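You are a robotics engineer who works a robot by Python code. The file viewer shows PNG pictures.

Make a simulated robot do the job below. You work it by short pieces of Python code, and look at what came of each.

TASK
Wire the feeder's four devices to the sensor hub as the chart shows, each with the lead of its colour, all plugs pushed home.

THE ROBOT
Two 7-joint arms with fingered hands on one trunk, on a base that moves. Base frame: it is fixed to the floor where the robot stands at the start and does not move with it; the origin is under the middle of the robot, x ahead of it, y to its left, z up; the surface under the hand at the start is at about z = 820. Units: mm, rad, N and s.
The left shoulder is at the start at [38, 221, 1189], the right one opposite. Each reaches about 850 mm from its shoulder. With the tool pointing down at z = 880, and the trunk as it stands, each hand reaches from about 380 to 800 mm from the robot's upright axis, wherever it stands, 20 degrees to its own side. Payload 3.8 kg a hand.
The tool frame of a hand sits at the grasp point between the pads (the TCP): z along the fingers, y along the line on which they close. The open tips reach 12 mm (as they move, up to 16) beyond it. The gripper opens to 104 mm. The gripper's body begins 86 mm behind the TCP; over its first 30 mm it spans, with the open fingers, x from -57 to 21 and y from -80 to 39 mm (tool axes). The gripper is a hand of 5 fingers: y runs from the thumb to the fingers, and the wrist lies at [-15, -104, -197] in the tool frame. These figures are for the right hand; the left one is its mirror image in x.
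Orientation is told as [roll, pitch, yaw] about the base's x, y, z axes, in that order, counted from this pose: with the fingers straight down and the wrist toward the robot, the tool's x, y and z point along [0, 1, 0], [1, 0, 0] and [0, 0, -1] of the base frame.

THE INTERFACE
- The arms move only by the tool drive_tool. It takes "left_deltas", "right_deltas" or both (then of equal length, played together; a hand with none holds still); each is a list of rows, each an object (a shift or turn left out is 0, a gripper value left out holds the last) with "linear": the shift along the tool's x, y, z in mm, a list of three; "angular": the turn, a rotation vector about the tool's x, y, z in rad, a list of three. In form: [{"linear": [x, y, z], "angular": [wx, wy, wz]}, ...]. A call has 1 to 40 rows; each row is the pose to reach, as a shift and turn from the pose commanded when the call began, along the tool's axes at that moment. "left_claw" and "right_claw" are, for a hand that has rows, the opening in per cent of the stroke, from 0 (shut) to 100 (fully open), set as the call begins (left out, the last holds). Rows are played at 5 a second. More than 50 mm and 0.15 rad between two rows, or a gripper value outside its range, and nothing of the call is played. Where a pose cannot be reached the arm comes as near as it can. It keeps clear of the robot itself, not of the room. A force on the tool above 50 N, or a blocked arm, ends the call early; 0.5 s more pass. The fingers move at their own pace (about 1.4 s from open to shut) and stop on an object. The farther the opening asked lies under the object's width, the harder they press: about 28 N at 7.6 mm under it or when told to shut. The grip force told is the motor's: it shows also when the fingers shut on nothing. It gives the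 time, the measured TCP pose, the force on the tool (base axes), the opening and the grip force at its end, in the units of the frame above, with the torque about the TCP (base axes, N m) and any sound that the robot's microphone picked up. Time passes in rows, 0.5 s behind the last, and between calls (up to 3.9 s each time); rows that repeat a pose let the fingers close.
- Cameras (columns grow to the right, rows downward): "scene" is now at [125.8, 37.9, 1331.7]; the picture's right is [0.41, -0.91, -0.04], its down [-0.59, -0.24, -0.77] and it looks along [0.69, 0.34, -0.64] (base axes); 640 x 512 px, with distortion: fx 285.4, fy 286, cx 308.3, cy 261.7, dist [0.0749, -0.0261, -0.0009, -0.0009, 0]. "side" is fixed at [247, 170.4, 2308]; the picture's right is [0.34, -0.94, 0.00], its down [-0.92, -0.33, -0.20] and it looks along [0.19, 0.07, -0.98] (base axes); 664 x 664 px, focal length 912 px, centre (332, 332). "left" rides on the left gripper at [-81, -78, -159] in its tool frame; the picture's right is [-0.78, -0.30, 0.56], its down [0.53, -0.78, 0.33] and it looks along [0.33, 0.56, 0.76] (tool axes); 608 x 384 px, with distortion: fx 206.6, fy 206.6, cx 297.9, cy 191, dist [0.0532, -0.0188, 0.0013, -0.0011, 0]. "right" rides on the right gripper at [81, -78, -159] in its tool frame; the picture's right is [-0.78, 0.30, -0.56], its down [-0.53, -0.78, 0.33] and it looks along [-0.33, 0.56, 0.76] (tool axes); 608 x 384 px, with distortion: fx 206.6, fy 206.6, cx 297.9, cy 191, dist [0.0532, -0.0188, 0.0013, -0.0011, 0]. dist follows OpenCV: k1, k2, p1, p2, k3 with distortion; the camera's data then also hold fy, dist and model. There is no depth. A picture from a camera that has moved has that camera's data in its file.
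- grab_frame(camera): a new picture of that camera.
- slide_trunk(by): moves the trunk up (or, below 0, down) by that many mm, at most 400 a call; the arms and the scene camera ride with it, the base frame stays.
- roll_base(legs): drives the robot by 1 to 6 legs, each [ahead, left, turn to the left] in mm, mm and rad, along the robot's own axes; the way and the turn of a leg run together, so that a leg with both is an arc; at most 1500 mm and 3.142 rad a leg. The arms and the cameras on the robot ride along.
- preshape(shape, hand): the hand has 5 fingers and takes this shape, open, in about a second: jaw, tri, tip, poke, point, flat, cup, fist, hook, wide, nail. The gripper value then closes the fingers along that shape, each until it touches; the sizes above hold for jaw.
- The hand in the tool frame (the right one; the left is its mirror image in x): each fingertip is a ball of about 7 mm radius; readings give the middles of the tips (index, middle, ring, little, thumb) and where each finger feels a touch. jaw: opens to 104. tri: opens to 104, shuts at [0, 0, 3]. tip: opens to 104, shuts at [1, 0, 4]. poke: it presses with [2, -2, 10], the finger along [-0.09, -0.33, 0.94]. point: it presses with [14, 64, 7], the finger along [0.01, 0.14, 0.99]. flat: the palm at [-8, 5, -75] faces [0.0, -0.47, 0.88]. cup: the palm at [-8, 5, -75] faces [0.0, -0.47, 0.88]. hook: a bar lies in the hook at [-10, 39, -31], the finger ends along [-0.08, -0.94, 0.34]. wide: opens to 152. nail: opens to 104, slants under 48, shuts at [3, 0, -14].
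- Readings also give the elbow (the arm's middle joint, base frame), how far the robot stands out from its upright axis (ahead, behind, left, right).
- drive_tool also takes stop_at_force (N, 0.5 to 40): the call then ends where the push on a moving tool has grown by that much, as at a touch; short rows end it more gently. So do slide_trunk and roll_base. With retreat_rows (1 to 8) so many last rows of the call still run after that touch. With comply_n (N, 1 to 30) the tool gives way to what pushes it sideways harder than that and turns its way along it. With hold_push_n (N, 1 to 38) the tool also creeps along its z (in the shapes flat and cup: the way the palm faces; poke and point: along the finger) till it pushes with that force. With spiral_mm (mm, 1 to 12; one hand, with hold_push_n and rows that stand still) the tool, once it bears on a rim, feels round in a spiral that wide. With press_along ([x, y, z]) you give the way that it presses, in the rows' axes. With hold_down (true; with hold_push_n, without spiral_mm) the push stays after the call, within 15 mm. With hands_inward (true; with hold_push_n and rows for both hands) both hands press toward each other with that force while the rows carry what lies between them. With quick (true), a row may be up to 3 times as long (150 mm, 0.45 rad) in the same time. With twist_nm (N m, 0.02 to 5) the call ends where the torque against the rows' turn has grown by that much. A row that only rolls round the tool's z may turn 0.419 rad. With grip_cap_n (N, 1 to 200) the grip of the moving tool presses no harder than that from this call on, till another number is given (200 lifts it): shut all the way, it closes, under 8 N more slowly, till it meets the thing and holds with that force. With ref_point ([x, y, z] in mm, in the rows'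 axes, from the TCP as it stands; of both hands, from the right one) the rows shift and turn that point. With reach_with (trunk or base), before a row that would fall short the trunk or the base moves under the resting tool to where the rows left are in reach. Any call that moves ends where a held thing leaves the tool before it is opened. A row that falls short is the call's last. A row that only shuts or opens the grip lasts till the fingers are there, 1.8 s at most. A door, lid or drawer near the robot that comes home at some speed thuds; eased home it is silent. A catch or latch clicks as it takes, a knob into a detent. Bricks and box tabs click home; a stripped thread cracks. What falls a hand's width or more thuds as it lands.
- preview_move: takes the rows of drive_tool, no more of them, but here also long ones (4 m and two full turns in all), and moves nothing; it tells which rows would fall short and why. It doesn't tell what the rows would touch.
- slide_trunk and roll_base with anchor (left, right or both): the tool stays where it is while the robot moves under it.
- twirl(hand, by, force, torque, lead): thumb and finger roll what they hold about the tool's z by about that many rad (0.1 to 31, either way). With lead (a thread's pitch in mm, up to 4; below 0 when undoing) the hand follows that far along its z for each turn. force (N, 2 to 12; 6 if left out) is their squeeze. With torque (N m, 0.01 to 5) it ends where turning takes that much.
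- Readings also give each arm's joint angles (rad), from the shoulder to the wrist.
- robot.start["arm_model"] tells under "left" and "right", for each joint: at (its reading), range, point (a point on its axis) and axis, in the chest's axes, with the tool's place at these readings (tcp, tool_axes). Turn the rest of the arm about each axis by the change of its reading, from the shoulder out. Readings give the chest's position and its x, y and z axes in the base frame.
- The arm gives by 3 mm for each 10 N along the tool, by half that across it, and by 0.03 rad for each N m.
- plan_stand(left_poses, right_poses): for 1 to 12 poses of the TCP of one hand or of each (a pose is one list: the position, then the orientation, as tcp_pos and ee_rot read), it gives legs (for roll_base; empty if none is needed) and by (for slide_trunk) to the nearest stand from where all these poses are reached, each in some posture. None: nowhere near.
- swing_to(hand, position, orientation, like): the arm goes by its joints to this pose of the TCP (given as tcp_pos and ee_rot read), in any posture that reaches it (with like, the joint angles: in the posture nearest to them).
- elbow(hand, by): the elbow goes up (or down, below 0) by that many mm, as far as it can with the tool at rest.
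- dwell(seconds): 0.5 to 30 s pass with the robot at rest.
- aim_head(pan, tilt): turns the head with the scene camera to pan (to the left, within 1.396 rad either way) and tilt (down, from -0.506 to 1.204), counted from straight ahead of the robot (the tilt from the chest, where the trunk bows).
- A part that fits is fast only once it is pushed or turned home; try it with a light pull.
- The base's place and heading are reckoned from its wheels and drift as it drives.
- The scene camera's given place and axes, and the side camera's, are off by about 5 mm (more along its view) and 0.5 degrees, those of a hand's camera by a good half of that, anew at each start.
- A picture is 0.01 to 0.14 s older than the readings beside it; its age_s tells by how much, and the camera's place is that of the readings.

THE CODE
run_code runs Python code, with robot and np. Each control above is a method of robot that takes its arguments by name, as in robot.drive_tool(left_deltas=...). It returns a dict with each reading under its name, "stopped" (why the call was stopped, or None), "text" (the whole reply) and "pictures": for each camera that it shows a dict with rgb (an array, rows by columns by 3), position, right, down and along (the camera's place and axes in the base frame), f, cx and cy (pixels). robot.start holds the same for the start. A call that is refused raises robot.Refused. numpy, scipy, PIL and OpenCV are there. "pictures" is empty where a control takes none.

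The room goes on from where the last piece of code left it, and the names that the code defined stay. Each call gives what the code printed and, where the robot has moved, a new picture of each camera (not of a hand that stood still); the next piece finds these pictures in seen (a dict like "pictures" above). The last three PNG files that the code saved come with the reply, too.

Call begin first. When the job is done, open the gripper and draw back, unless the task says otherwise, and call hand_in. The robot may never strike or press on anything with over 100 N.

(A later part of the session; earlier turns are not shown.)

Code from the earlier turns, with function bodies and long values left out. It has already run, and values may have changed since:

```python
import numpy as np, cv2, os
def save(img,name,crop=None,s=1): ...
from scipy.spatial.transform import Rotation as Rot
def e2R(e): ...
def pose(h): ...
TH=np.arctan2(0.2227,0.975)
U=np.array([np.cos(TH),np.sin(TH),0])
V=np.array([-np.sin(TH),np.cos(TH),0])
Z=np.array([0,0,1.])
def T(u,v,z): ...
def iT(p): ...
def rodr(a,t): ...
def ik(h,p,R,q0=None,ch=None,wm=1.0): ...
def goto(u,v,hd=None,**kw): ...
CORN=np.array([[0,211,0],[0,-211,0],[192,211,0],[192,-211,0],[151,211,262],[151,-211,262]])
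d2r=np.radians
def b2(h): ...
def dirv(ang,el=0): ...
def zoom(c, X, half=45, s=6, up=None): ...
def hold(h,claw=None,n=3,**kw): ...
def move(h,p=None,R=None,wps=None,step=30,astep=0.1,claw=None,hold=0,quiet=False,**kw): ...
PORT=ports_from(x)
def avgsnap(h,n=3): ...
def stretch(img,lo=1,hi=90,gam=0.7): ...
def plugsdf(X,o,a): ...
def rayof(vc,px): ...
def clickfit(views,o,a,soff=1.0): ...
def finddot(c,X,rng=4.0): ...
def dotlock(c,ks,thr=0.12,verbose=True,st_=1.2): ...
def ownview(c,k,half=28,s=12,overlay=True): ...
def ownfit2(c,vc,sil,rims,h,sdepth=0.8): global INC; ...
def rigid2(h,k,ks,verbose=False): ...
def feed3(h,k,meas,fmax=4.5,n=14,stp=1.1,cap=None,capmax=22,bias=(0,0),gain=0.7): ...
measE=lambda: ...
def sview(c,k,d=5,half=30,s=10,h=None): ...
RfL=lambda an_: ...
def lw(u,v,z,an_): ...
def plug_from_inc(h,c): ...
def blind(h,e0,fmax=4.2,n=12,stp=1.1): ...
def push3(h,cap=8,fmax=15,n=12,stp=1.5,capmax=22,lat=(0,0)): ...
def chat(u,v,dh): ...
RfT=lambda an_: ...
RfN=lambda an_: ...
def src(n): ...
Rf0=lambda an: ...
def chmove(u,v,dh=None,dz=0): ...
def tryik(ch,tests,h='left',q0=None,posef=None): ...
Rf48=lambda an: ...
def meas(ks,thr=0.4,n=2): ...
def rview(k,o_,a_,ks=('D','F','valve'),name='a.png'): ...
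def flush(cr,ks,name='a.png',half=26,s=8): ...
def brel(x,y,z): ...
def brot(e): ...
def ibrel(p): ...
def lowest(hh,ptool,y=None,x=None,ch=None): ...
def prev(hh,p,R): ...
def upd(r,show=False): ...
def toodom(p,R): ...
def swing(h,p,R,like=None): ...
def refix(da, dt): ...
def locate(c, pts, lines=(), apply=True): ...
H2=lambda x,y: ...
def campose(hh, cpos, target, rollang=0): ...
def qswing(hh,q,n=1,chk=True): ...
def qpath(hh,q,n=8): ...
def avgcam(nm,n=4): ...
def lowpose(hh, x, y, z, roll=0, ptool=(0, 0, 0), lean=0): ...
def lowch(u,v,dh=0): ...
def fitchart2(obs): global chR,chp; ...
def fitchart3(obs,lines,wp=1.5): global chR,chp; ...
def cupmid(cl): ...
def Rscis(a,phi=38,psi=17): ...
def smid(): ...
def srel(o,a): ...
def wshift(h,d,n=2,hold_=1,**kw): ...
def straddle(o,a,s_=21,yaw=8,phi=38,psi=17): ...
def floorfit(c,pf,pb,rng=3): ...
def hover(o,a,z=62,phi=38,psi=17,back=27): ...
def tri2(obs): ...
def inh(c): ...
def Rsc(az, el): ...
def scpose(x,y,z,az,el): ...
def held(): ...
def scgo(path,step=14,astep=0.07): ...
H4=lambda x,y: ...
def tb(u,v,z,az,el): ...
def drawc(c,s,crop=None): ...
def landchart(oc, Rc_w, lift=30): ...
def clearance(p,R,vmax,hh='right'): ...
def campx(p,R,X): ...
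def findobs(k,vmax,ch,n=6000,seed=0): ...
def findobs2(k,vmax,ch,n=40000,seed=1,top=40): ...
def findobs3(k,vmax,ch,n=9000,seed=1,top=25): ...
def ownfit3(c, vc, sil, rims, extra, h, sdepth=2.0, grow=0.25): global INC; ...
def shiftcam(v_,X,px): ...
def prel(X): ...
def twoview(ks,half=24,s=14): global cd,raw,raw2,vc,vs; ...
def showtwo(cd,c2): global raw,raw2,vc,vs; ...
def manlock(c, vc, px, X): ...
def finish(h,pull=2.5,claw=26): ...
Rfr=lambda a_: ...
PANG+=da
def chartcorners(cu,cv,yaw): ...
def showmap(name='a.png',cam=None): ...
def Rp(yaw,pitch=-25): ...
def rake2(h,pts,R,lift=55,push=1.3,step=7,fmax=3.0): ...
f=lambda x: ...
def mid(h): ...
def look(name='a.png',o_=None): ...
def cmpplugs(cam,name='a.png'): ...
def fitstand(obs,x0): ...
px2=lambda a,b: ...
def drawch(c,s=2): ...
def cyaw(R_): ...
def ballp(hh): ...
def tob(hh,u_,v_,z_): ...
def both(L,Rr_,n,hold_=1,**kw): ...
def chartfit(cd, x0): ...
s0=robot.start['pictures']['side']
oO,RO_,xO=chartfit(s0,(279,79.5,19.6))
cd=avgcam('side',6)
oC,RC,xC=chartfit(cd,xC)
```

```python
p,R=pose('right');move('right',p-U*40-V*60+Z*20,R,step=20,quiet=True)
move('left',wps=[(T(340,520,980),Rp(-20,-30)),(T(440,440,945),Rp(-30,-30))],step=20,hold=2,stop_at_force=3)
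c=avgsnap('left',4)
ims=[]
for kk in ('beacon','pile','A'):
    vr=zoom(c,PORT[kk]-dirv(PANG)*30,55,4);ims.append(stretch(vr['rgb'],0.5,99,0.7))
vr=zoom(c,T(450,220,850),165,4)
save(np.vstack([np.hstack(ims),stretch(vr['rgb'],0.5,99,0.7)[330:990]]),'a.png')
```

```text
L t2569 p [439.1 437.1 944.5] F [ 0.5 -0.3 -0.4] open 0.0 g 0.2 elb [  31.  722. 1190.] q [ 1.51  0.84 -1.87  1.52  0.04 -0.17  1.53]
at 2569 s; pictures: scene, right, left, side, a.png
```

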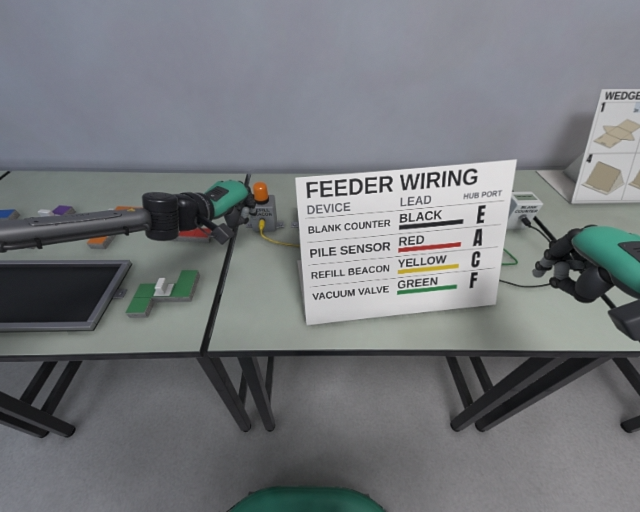

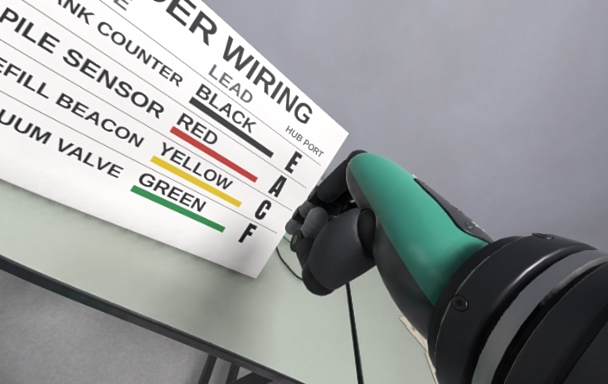

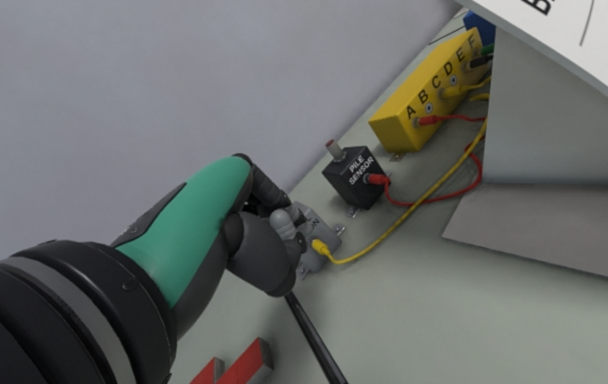

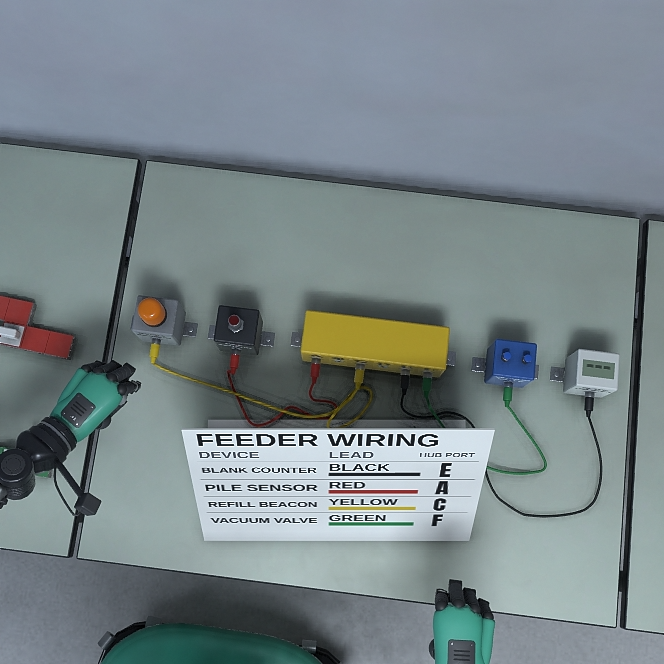

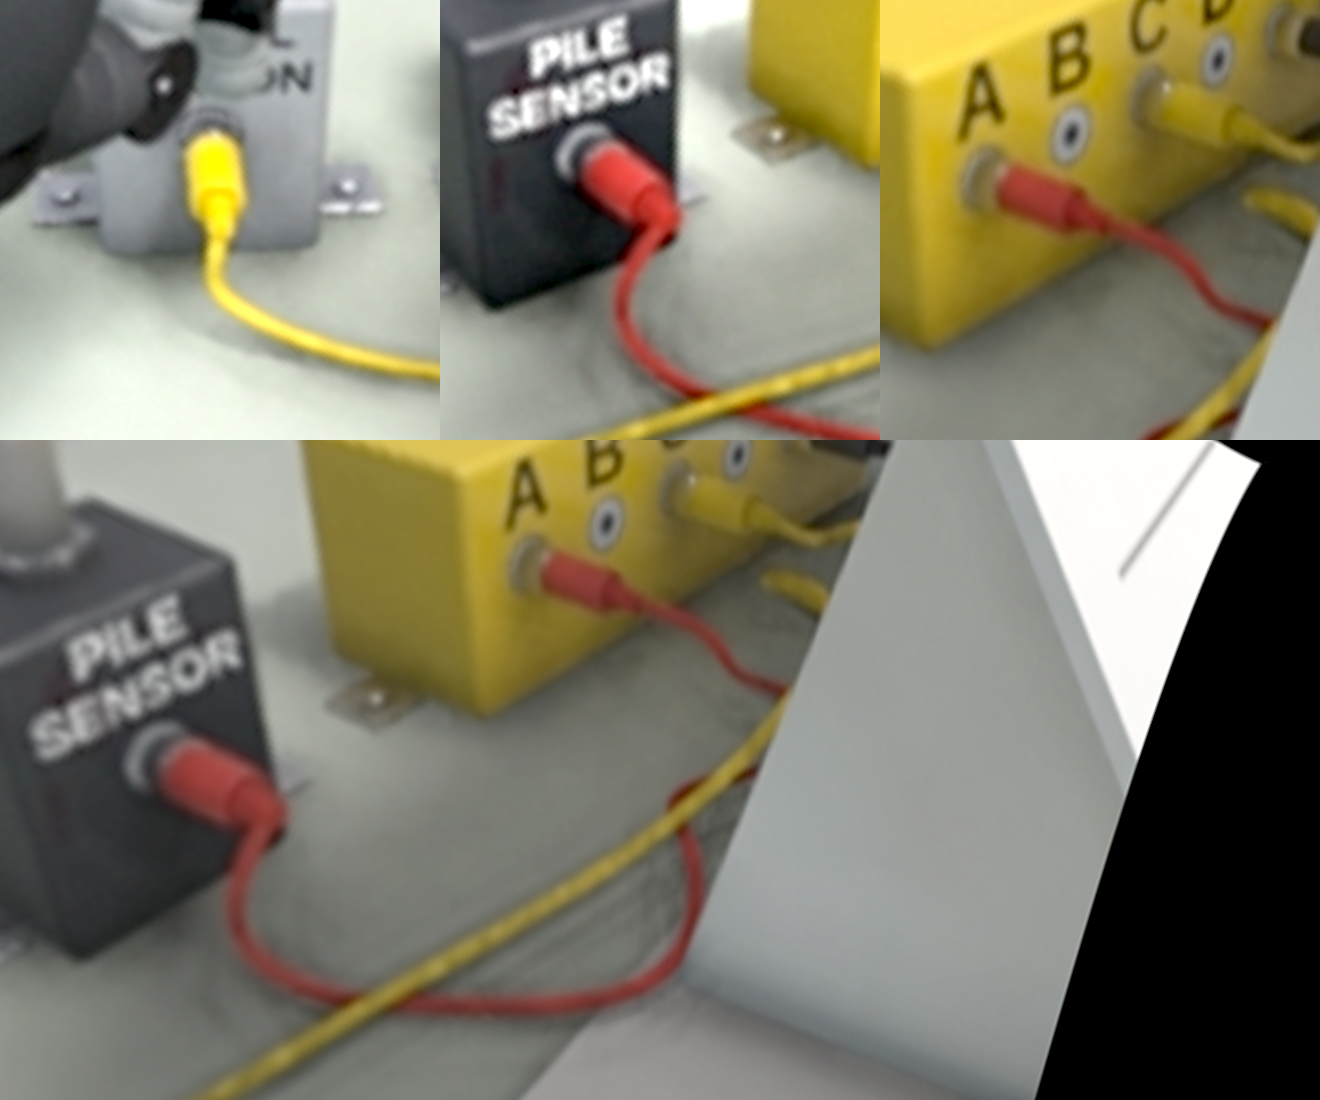

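```python
move('left',wps=[(T(340,520,990),Rp(-20,-30)),(T(200,600,1040),Rp(-5,-25))],step=25,quiet=True)
goto(-200,-170)
b2('left');b2('right')
rng=np.random.default_rng(1)
HP=np.array([[x,y,z] for x in (-58,23) for y in (-55,41) for z in (-129,-60,10)],float)
def clear(p_,R_):
    P=np.array([iT(p_+R_@a) for a in np.vstack([HP,[[-15,-104,-197],[81,-78,-159],[40,-90,-180]]])]);rad=np.r_[np.zeros(len(HP)),60,28,20]
    def dbox(lo,hi): return np.linalg.norm(np.maximum(np.maximum(np.array(lo)-P,P-np.array(hi)),0),axis=1)-rad
    return min(dbox([520,-330,800],[615,480,930]).min(),dbox([430,-330,800],[530,480,875]).min(),dbox([220,-115,800],[480,340,1085]).min(),dbox([640,-900,800],[900,-370,1100]).min(),(P[:,2]-830-rad).min())
tgt=PORT['valve']-dirv(PANG)*10;res=[]
for i in range(30000):
    R_=rodr(Z,TH+d2r(rng.uniform(-10,110)))@e2R([d2r(rng.uniform(-60,60)),d2r(rng.uniform(-80,0)),0])
    cam=T(rng.uniform(400,530),rng.uniform(-330,-200),rng.uniform(900,1020));p_=cam-R_@[81,-78,-159]
    d=R_.T@(tgt-cam);x_,y_,z_=d@[-0.78,0.30,-0.56],d@[-0.53,-0.78,0.33],d@[-0.33,0.56,0.76]
    if z_<=0 or not(-1.1<x_/z_<-0.25) or abs(y_/z_)>0.7: continue
    if clear(p_,R_)<35: continue
    w_=iT(cam-tgt);res.append((np.linalg.norm(d)+0.8*abs(w_[0])+0.5*w_[2],p_,R_,cam))
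res.sort(key=lambda a:a[0]);print(len(res));good=[]
for s_,p_,R_,cam in res[:60]:
    q,e1,e2,m=ik('right',p_,R_)
    if e1<1 and m>0.2: good.append((p_,R_,q));print(round(s_),iT(p_).round(),iT(cam).round(),round(clear(p_,R_)),q.round(2),round(m,2),np.degrees(Rot.from_matrix(pose('right')[1].T@R_).magnitude()).round())
    if len(good)>7:break
```

```text
! left hand out of reach, approached as far as the arm can: row 13 (row 13: joint 4 at its end (1 is at the shoulder); short by 21.0 mm and 0.035 rad)
  > stops so far: 1
base [-200.37 -153.81    0.  ] 0.22215857082877682
L t2575 p [ 221.5  135.1 1034.1] F [0.1 1.1 0.1] open 0.0 g 0.1 elb [-229.  351. 1200.] q [ 1.8   1.86 -1.93  2.52  0.5  -0.65  1.04]
R t2575 p [ 213.4 -506.7 1021.7] F [-0.3 -0.1 -1. ] open 0.0 g 0.0 elb [-234. -650. 1309.] q [ 0.79  2.03 -1.12  2.44  0.09 -0.36  1.64]
6
416 [ 556. -184. 1010.] [ 402. -303. 1008.] 46 [ 1.33  0.21 -1.15  0.57 -0.85  0.72  0.7 ] 0.53 96.0
at 2575 s; pictures: scene, right, left, side
```

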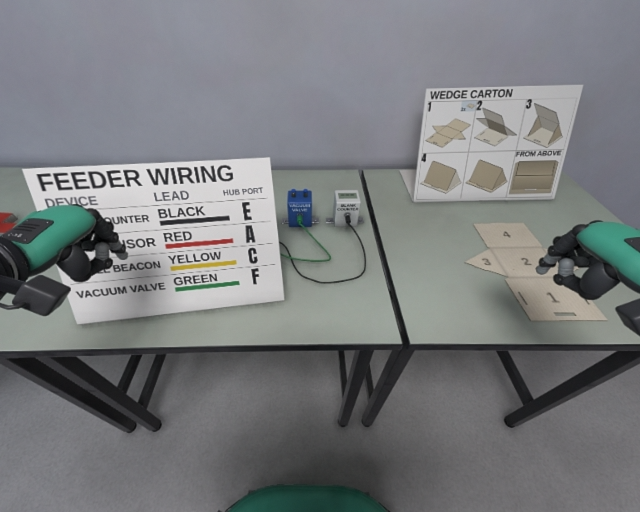

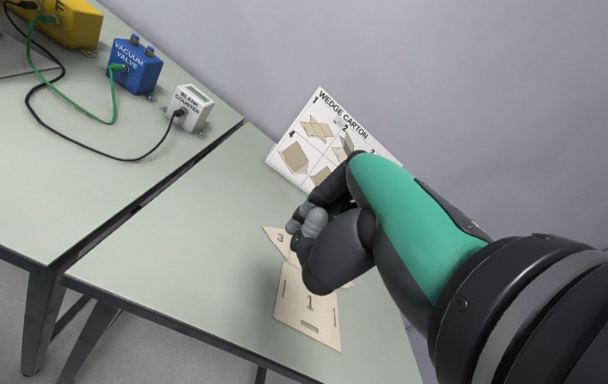

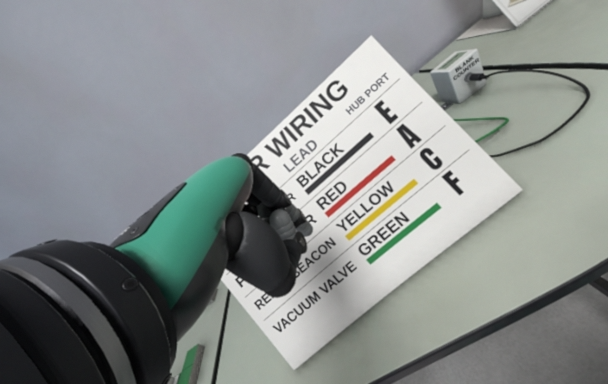

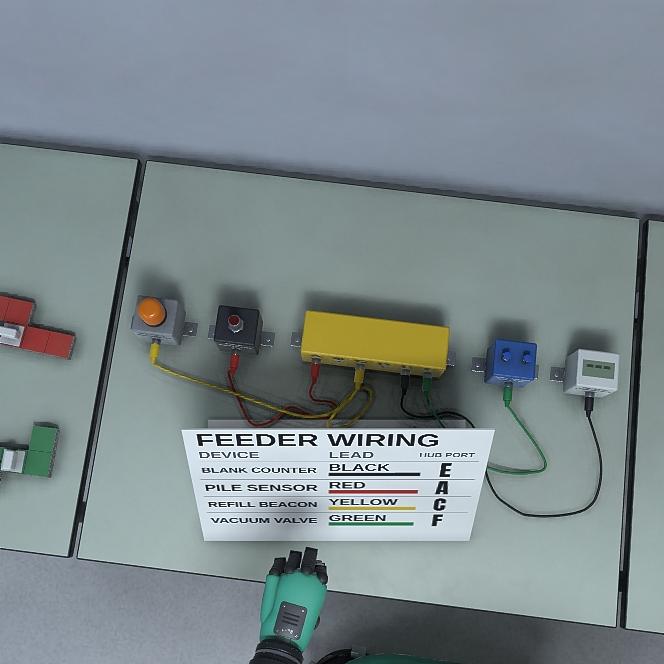

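```python
Rv=Rp(40,-40);pv=T(500,-240,975)
print(clear(pv,Rv),iT(pv+Rv@[81,-78,-159]).round(),ik('right',pv,Rv))
r=move('right',wps=[(T(350,-400,1020),Rp(25,-35)),(pv,Rv)],step=20,hold=2,stop_at_force=3)
c=avgsnap('right',5)
ims=[]
for kk in ('E','F','valve','counter'):
    vr=zoom(c,PORT[kk]-dirv(PANG)*15,32,5);ims.append(stretch(vr['rgb'],0.5,99,0.7))
save(np.hstack(ims),'a.png')
```

```text
10.263628869218332 [ 324. -282. 1047.] (array([ 0.91,  0.48, -0.77,  1.18,  1.61, -0.41, -0.8 ]), np.float64(0.011750249505993847), np.float64(2.7280758661336837e-05), np.float64(0.8836957748049126))
R t2592 p [ 500.5 -239.1  976.4] F [ 0.5  0.2 -0.4] open 0.0 g 0.1 elb [  82. -524. 1190.] q [ 1.56  0.61 -1.95  1.19  1.08  0.23  0.55]
at 2592 s; pictures: scene, right, side, a.png
```

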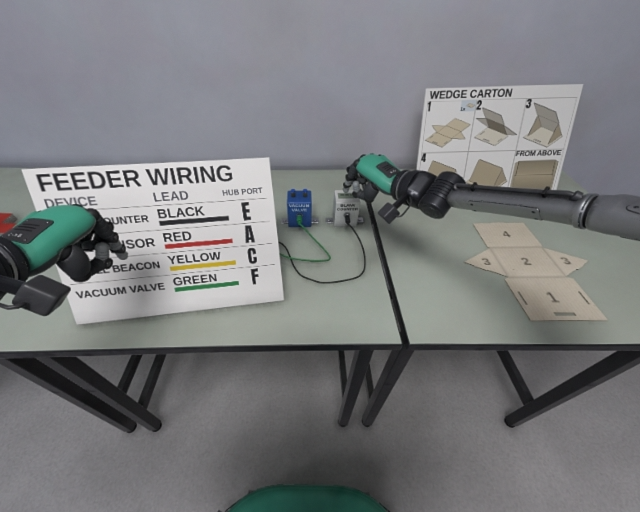

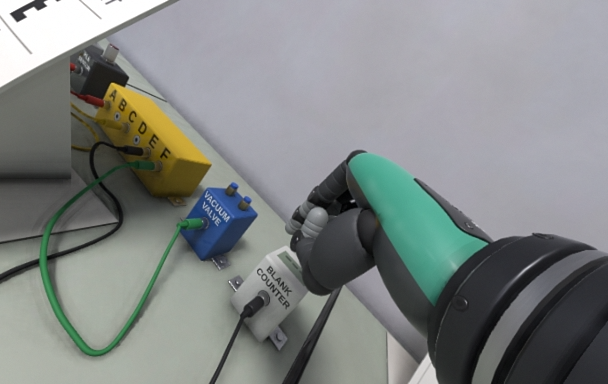

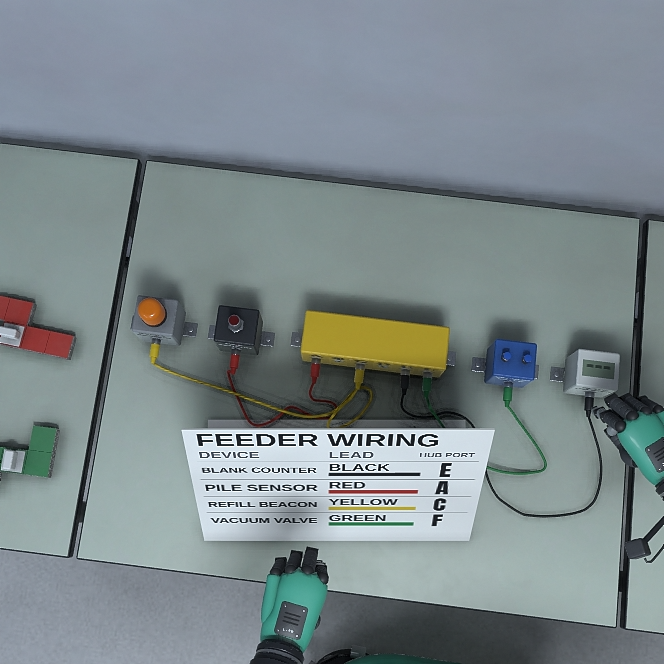

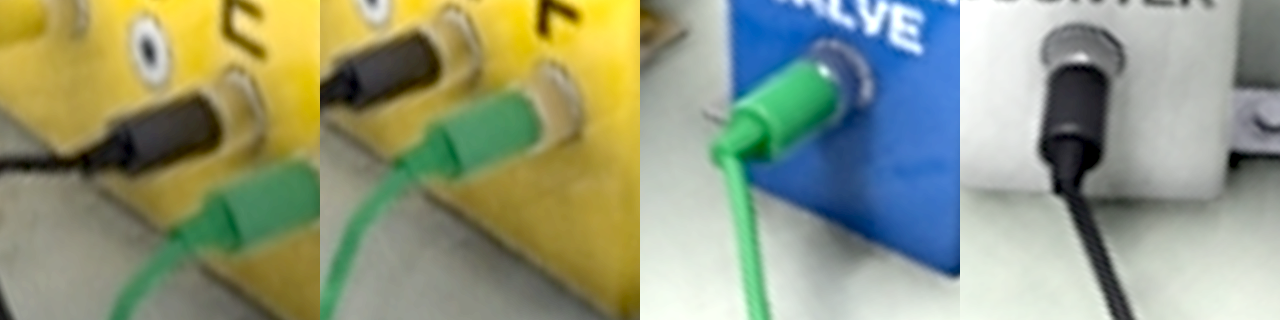

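```python
r=move('right',wps=[(pv+Z*40-U*20,Rv),(T(350,-400,1050),Rp(25,-35)),(T(270,-430,1060),Rp(15,-30))],step=22)
goto(-360,-150)
for hh in ('left','right'):
    upd(robot.preshape(shape='jaw',hand=hh));hold(hh,100,4);b2(hh)
upd(robot.aim_head(pan=0.25,tilt=0.65))
r=upd(robot.dwell(seconds=8));print([l for l in r['text'].split('\n') if 'heard' in l])
cd=avgcam('side',8);oC,RC,xC=chartfit(cd,xC)
for nm,P_ in dict(front=[0,0,0],centre=[96,0,0],rear=[192,0,0]).items(): print(nm,round(np.linalg.norm(oC+RC@P_-oO-RO_@P_),1))
cmpplugs(cd)
```

```text
R t2596 p [ 268.2 -432.  1058.8] F [-0.6 -0.2  0.2] open 0.0 g 0.1 elb [-178. -671. 1249.] q [ 0.89  1.74 -1.02  2.38  0.43 -0.44  1.2 ]
  > stops so far: 1
base [-361.04 -160.34    0.  ] 0.22515857082877683
L t2600 p [  64.6  135.7 1034.3] F [-0.1  0.   0.8] open 101.4 g 0.1 elb [-385.  356. 1201.] q [ 1.8   1.86 -1.93  2.52  0.5  -0.65  1.03]
R t2602 p [ 109.9 -430.9 1059.2] F [-0.4 -0.1 -0.7] open 95.8 g 0.1 elb [-342. -669. 1250.] q [ 0.89  1.74 -1.02  2.37  0.44 -0.43  1.2 ]
[]
front mid [250.3 100.3] yaw 7.1 centre [345.6 112.1] score 275
front 36.6
centre 24.7
rear 28.4
at 2616 s; pictures: scene, right, left, side, a.png
```

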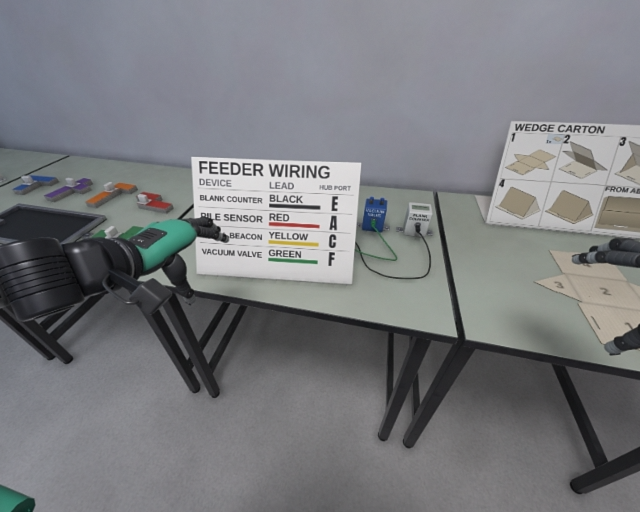

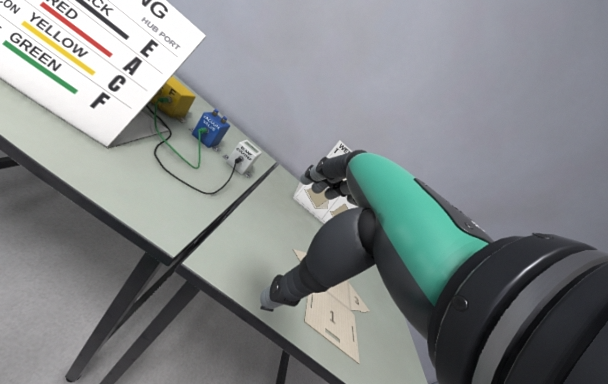

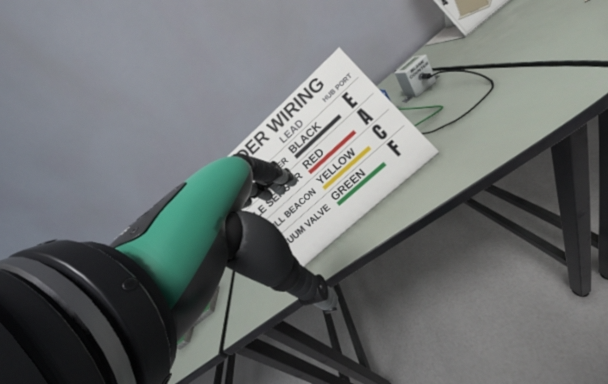

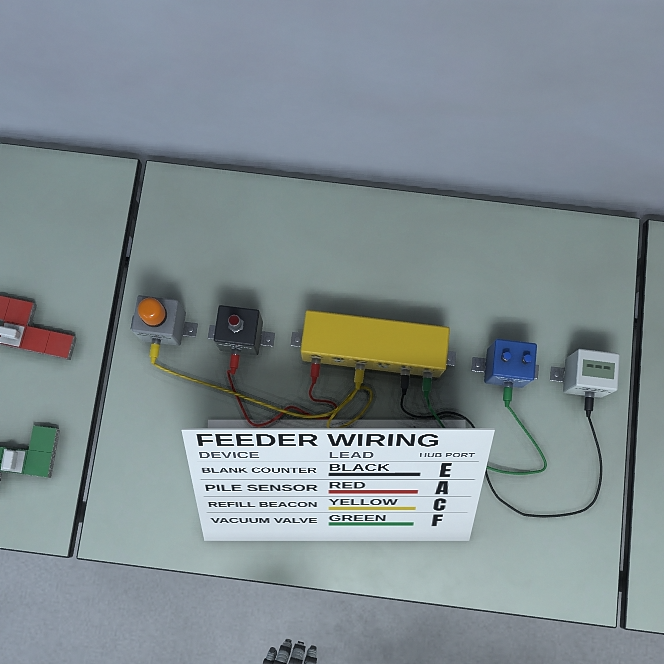

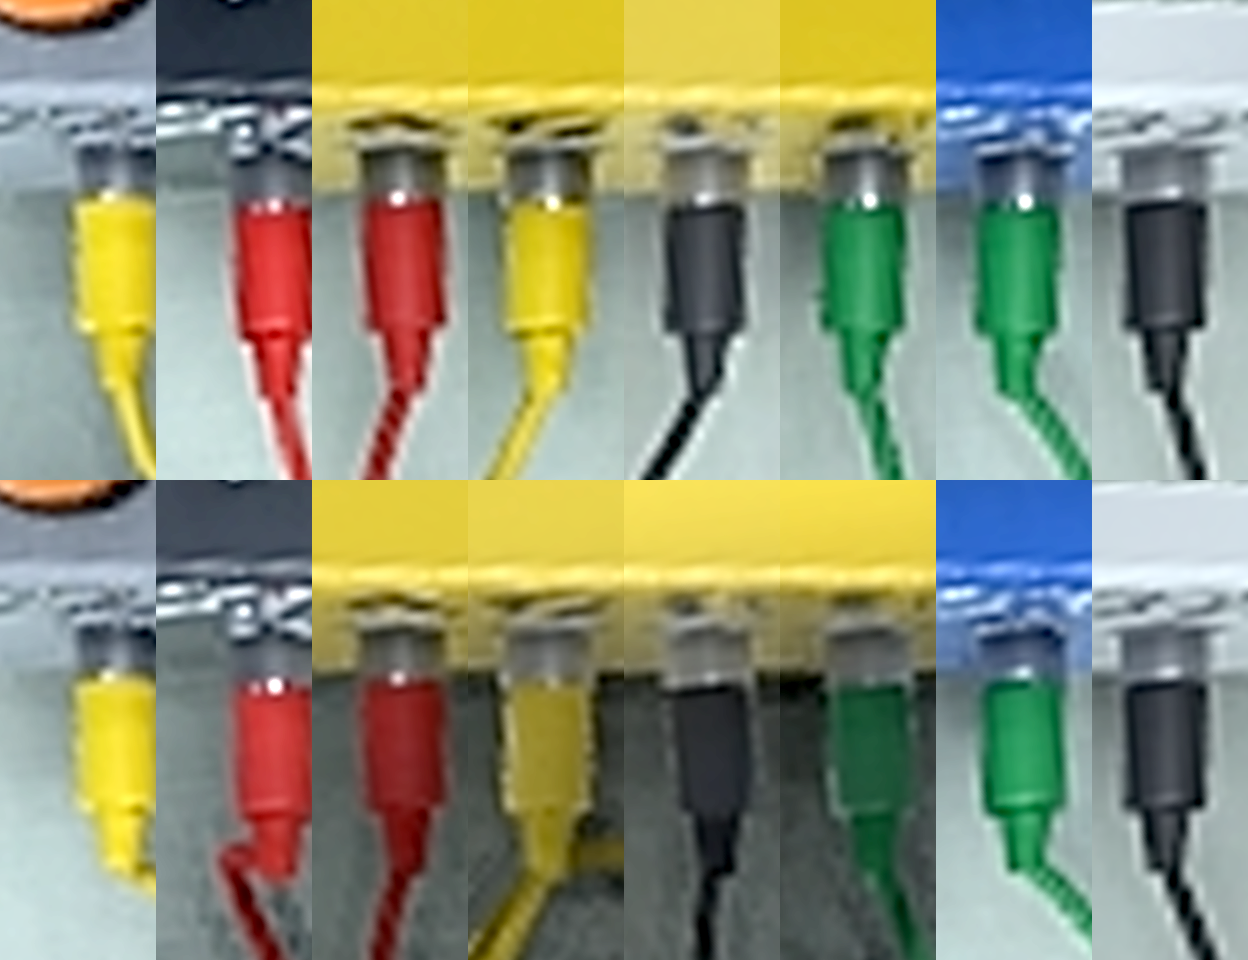

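```python
save(np.hstack([s0['rgb'],cd['rgb']]),'a.png')
```

```text
at 2616 s; pictures: a.png
```

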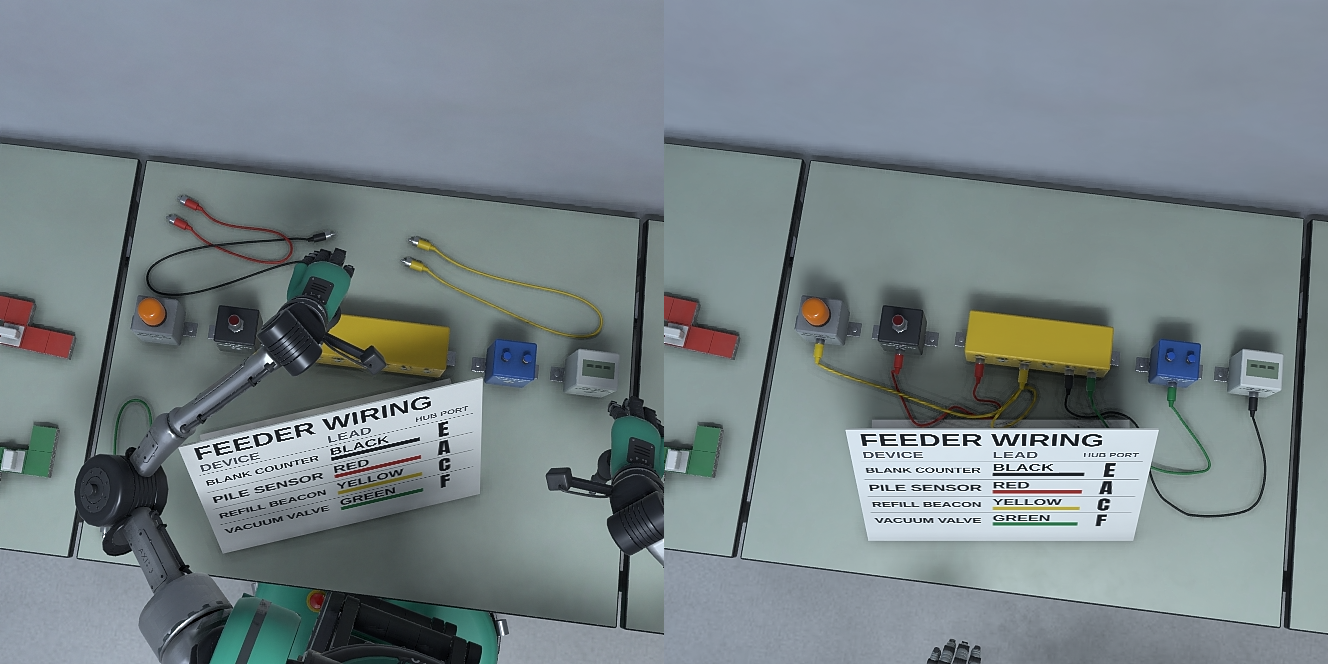

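Request:
hand_in()

```text
Handed in.
```

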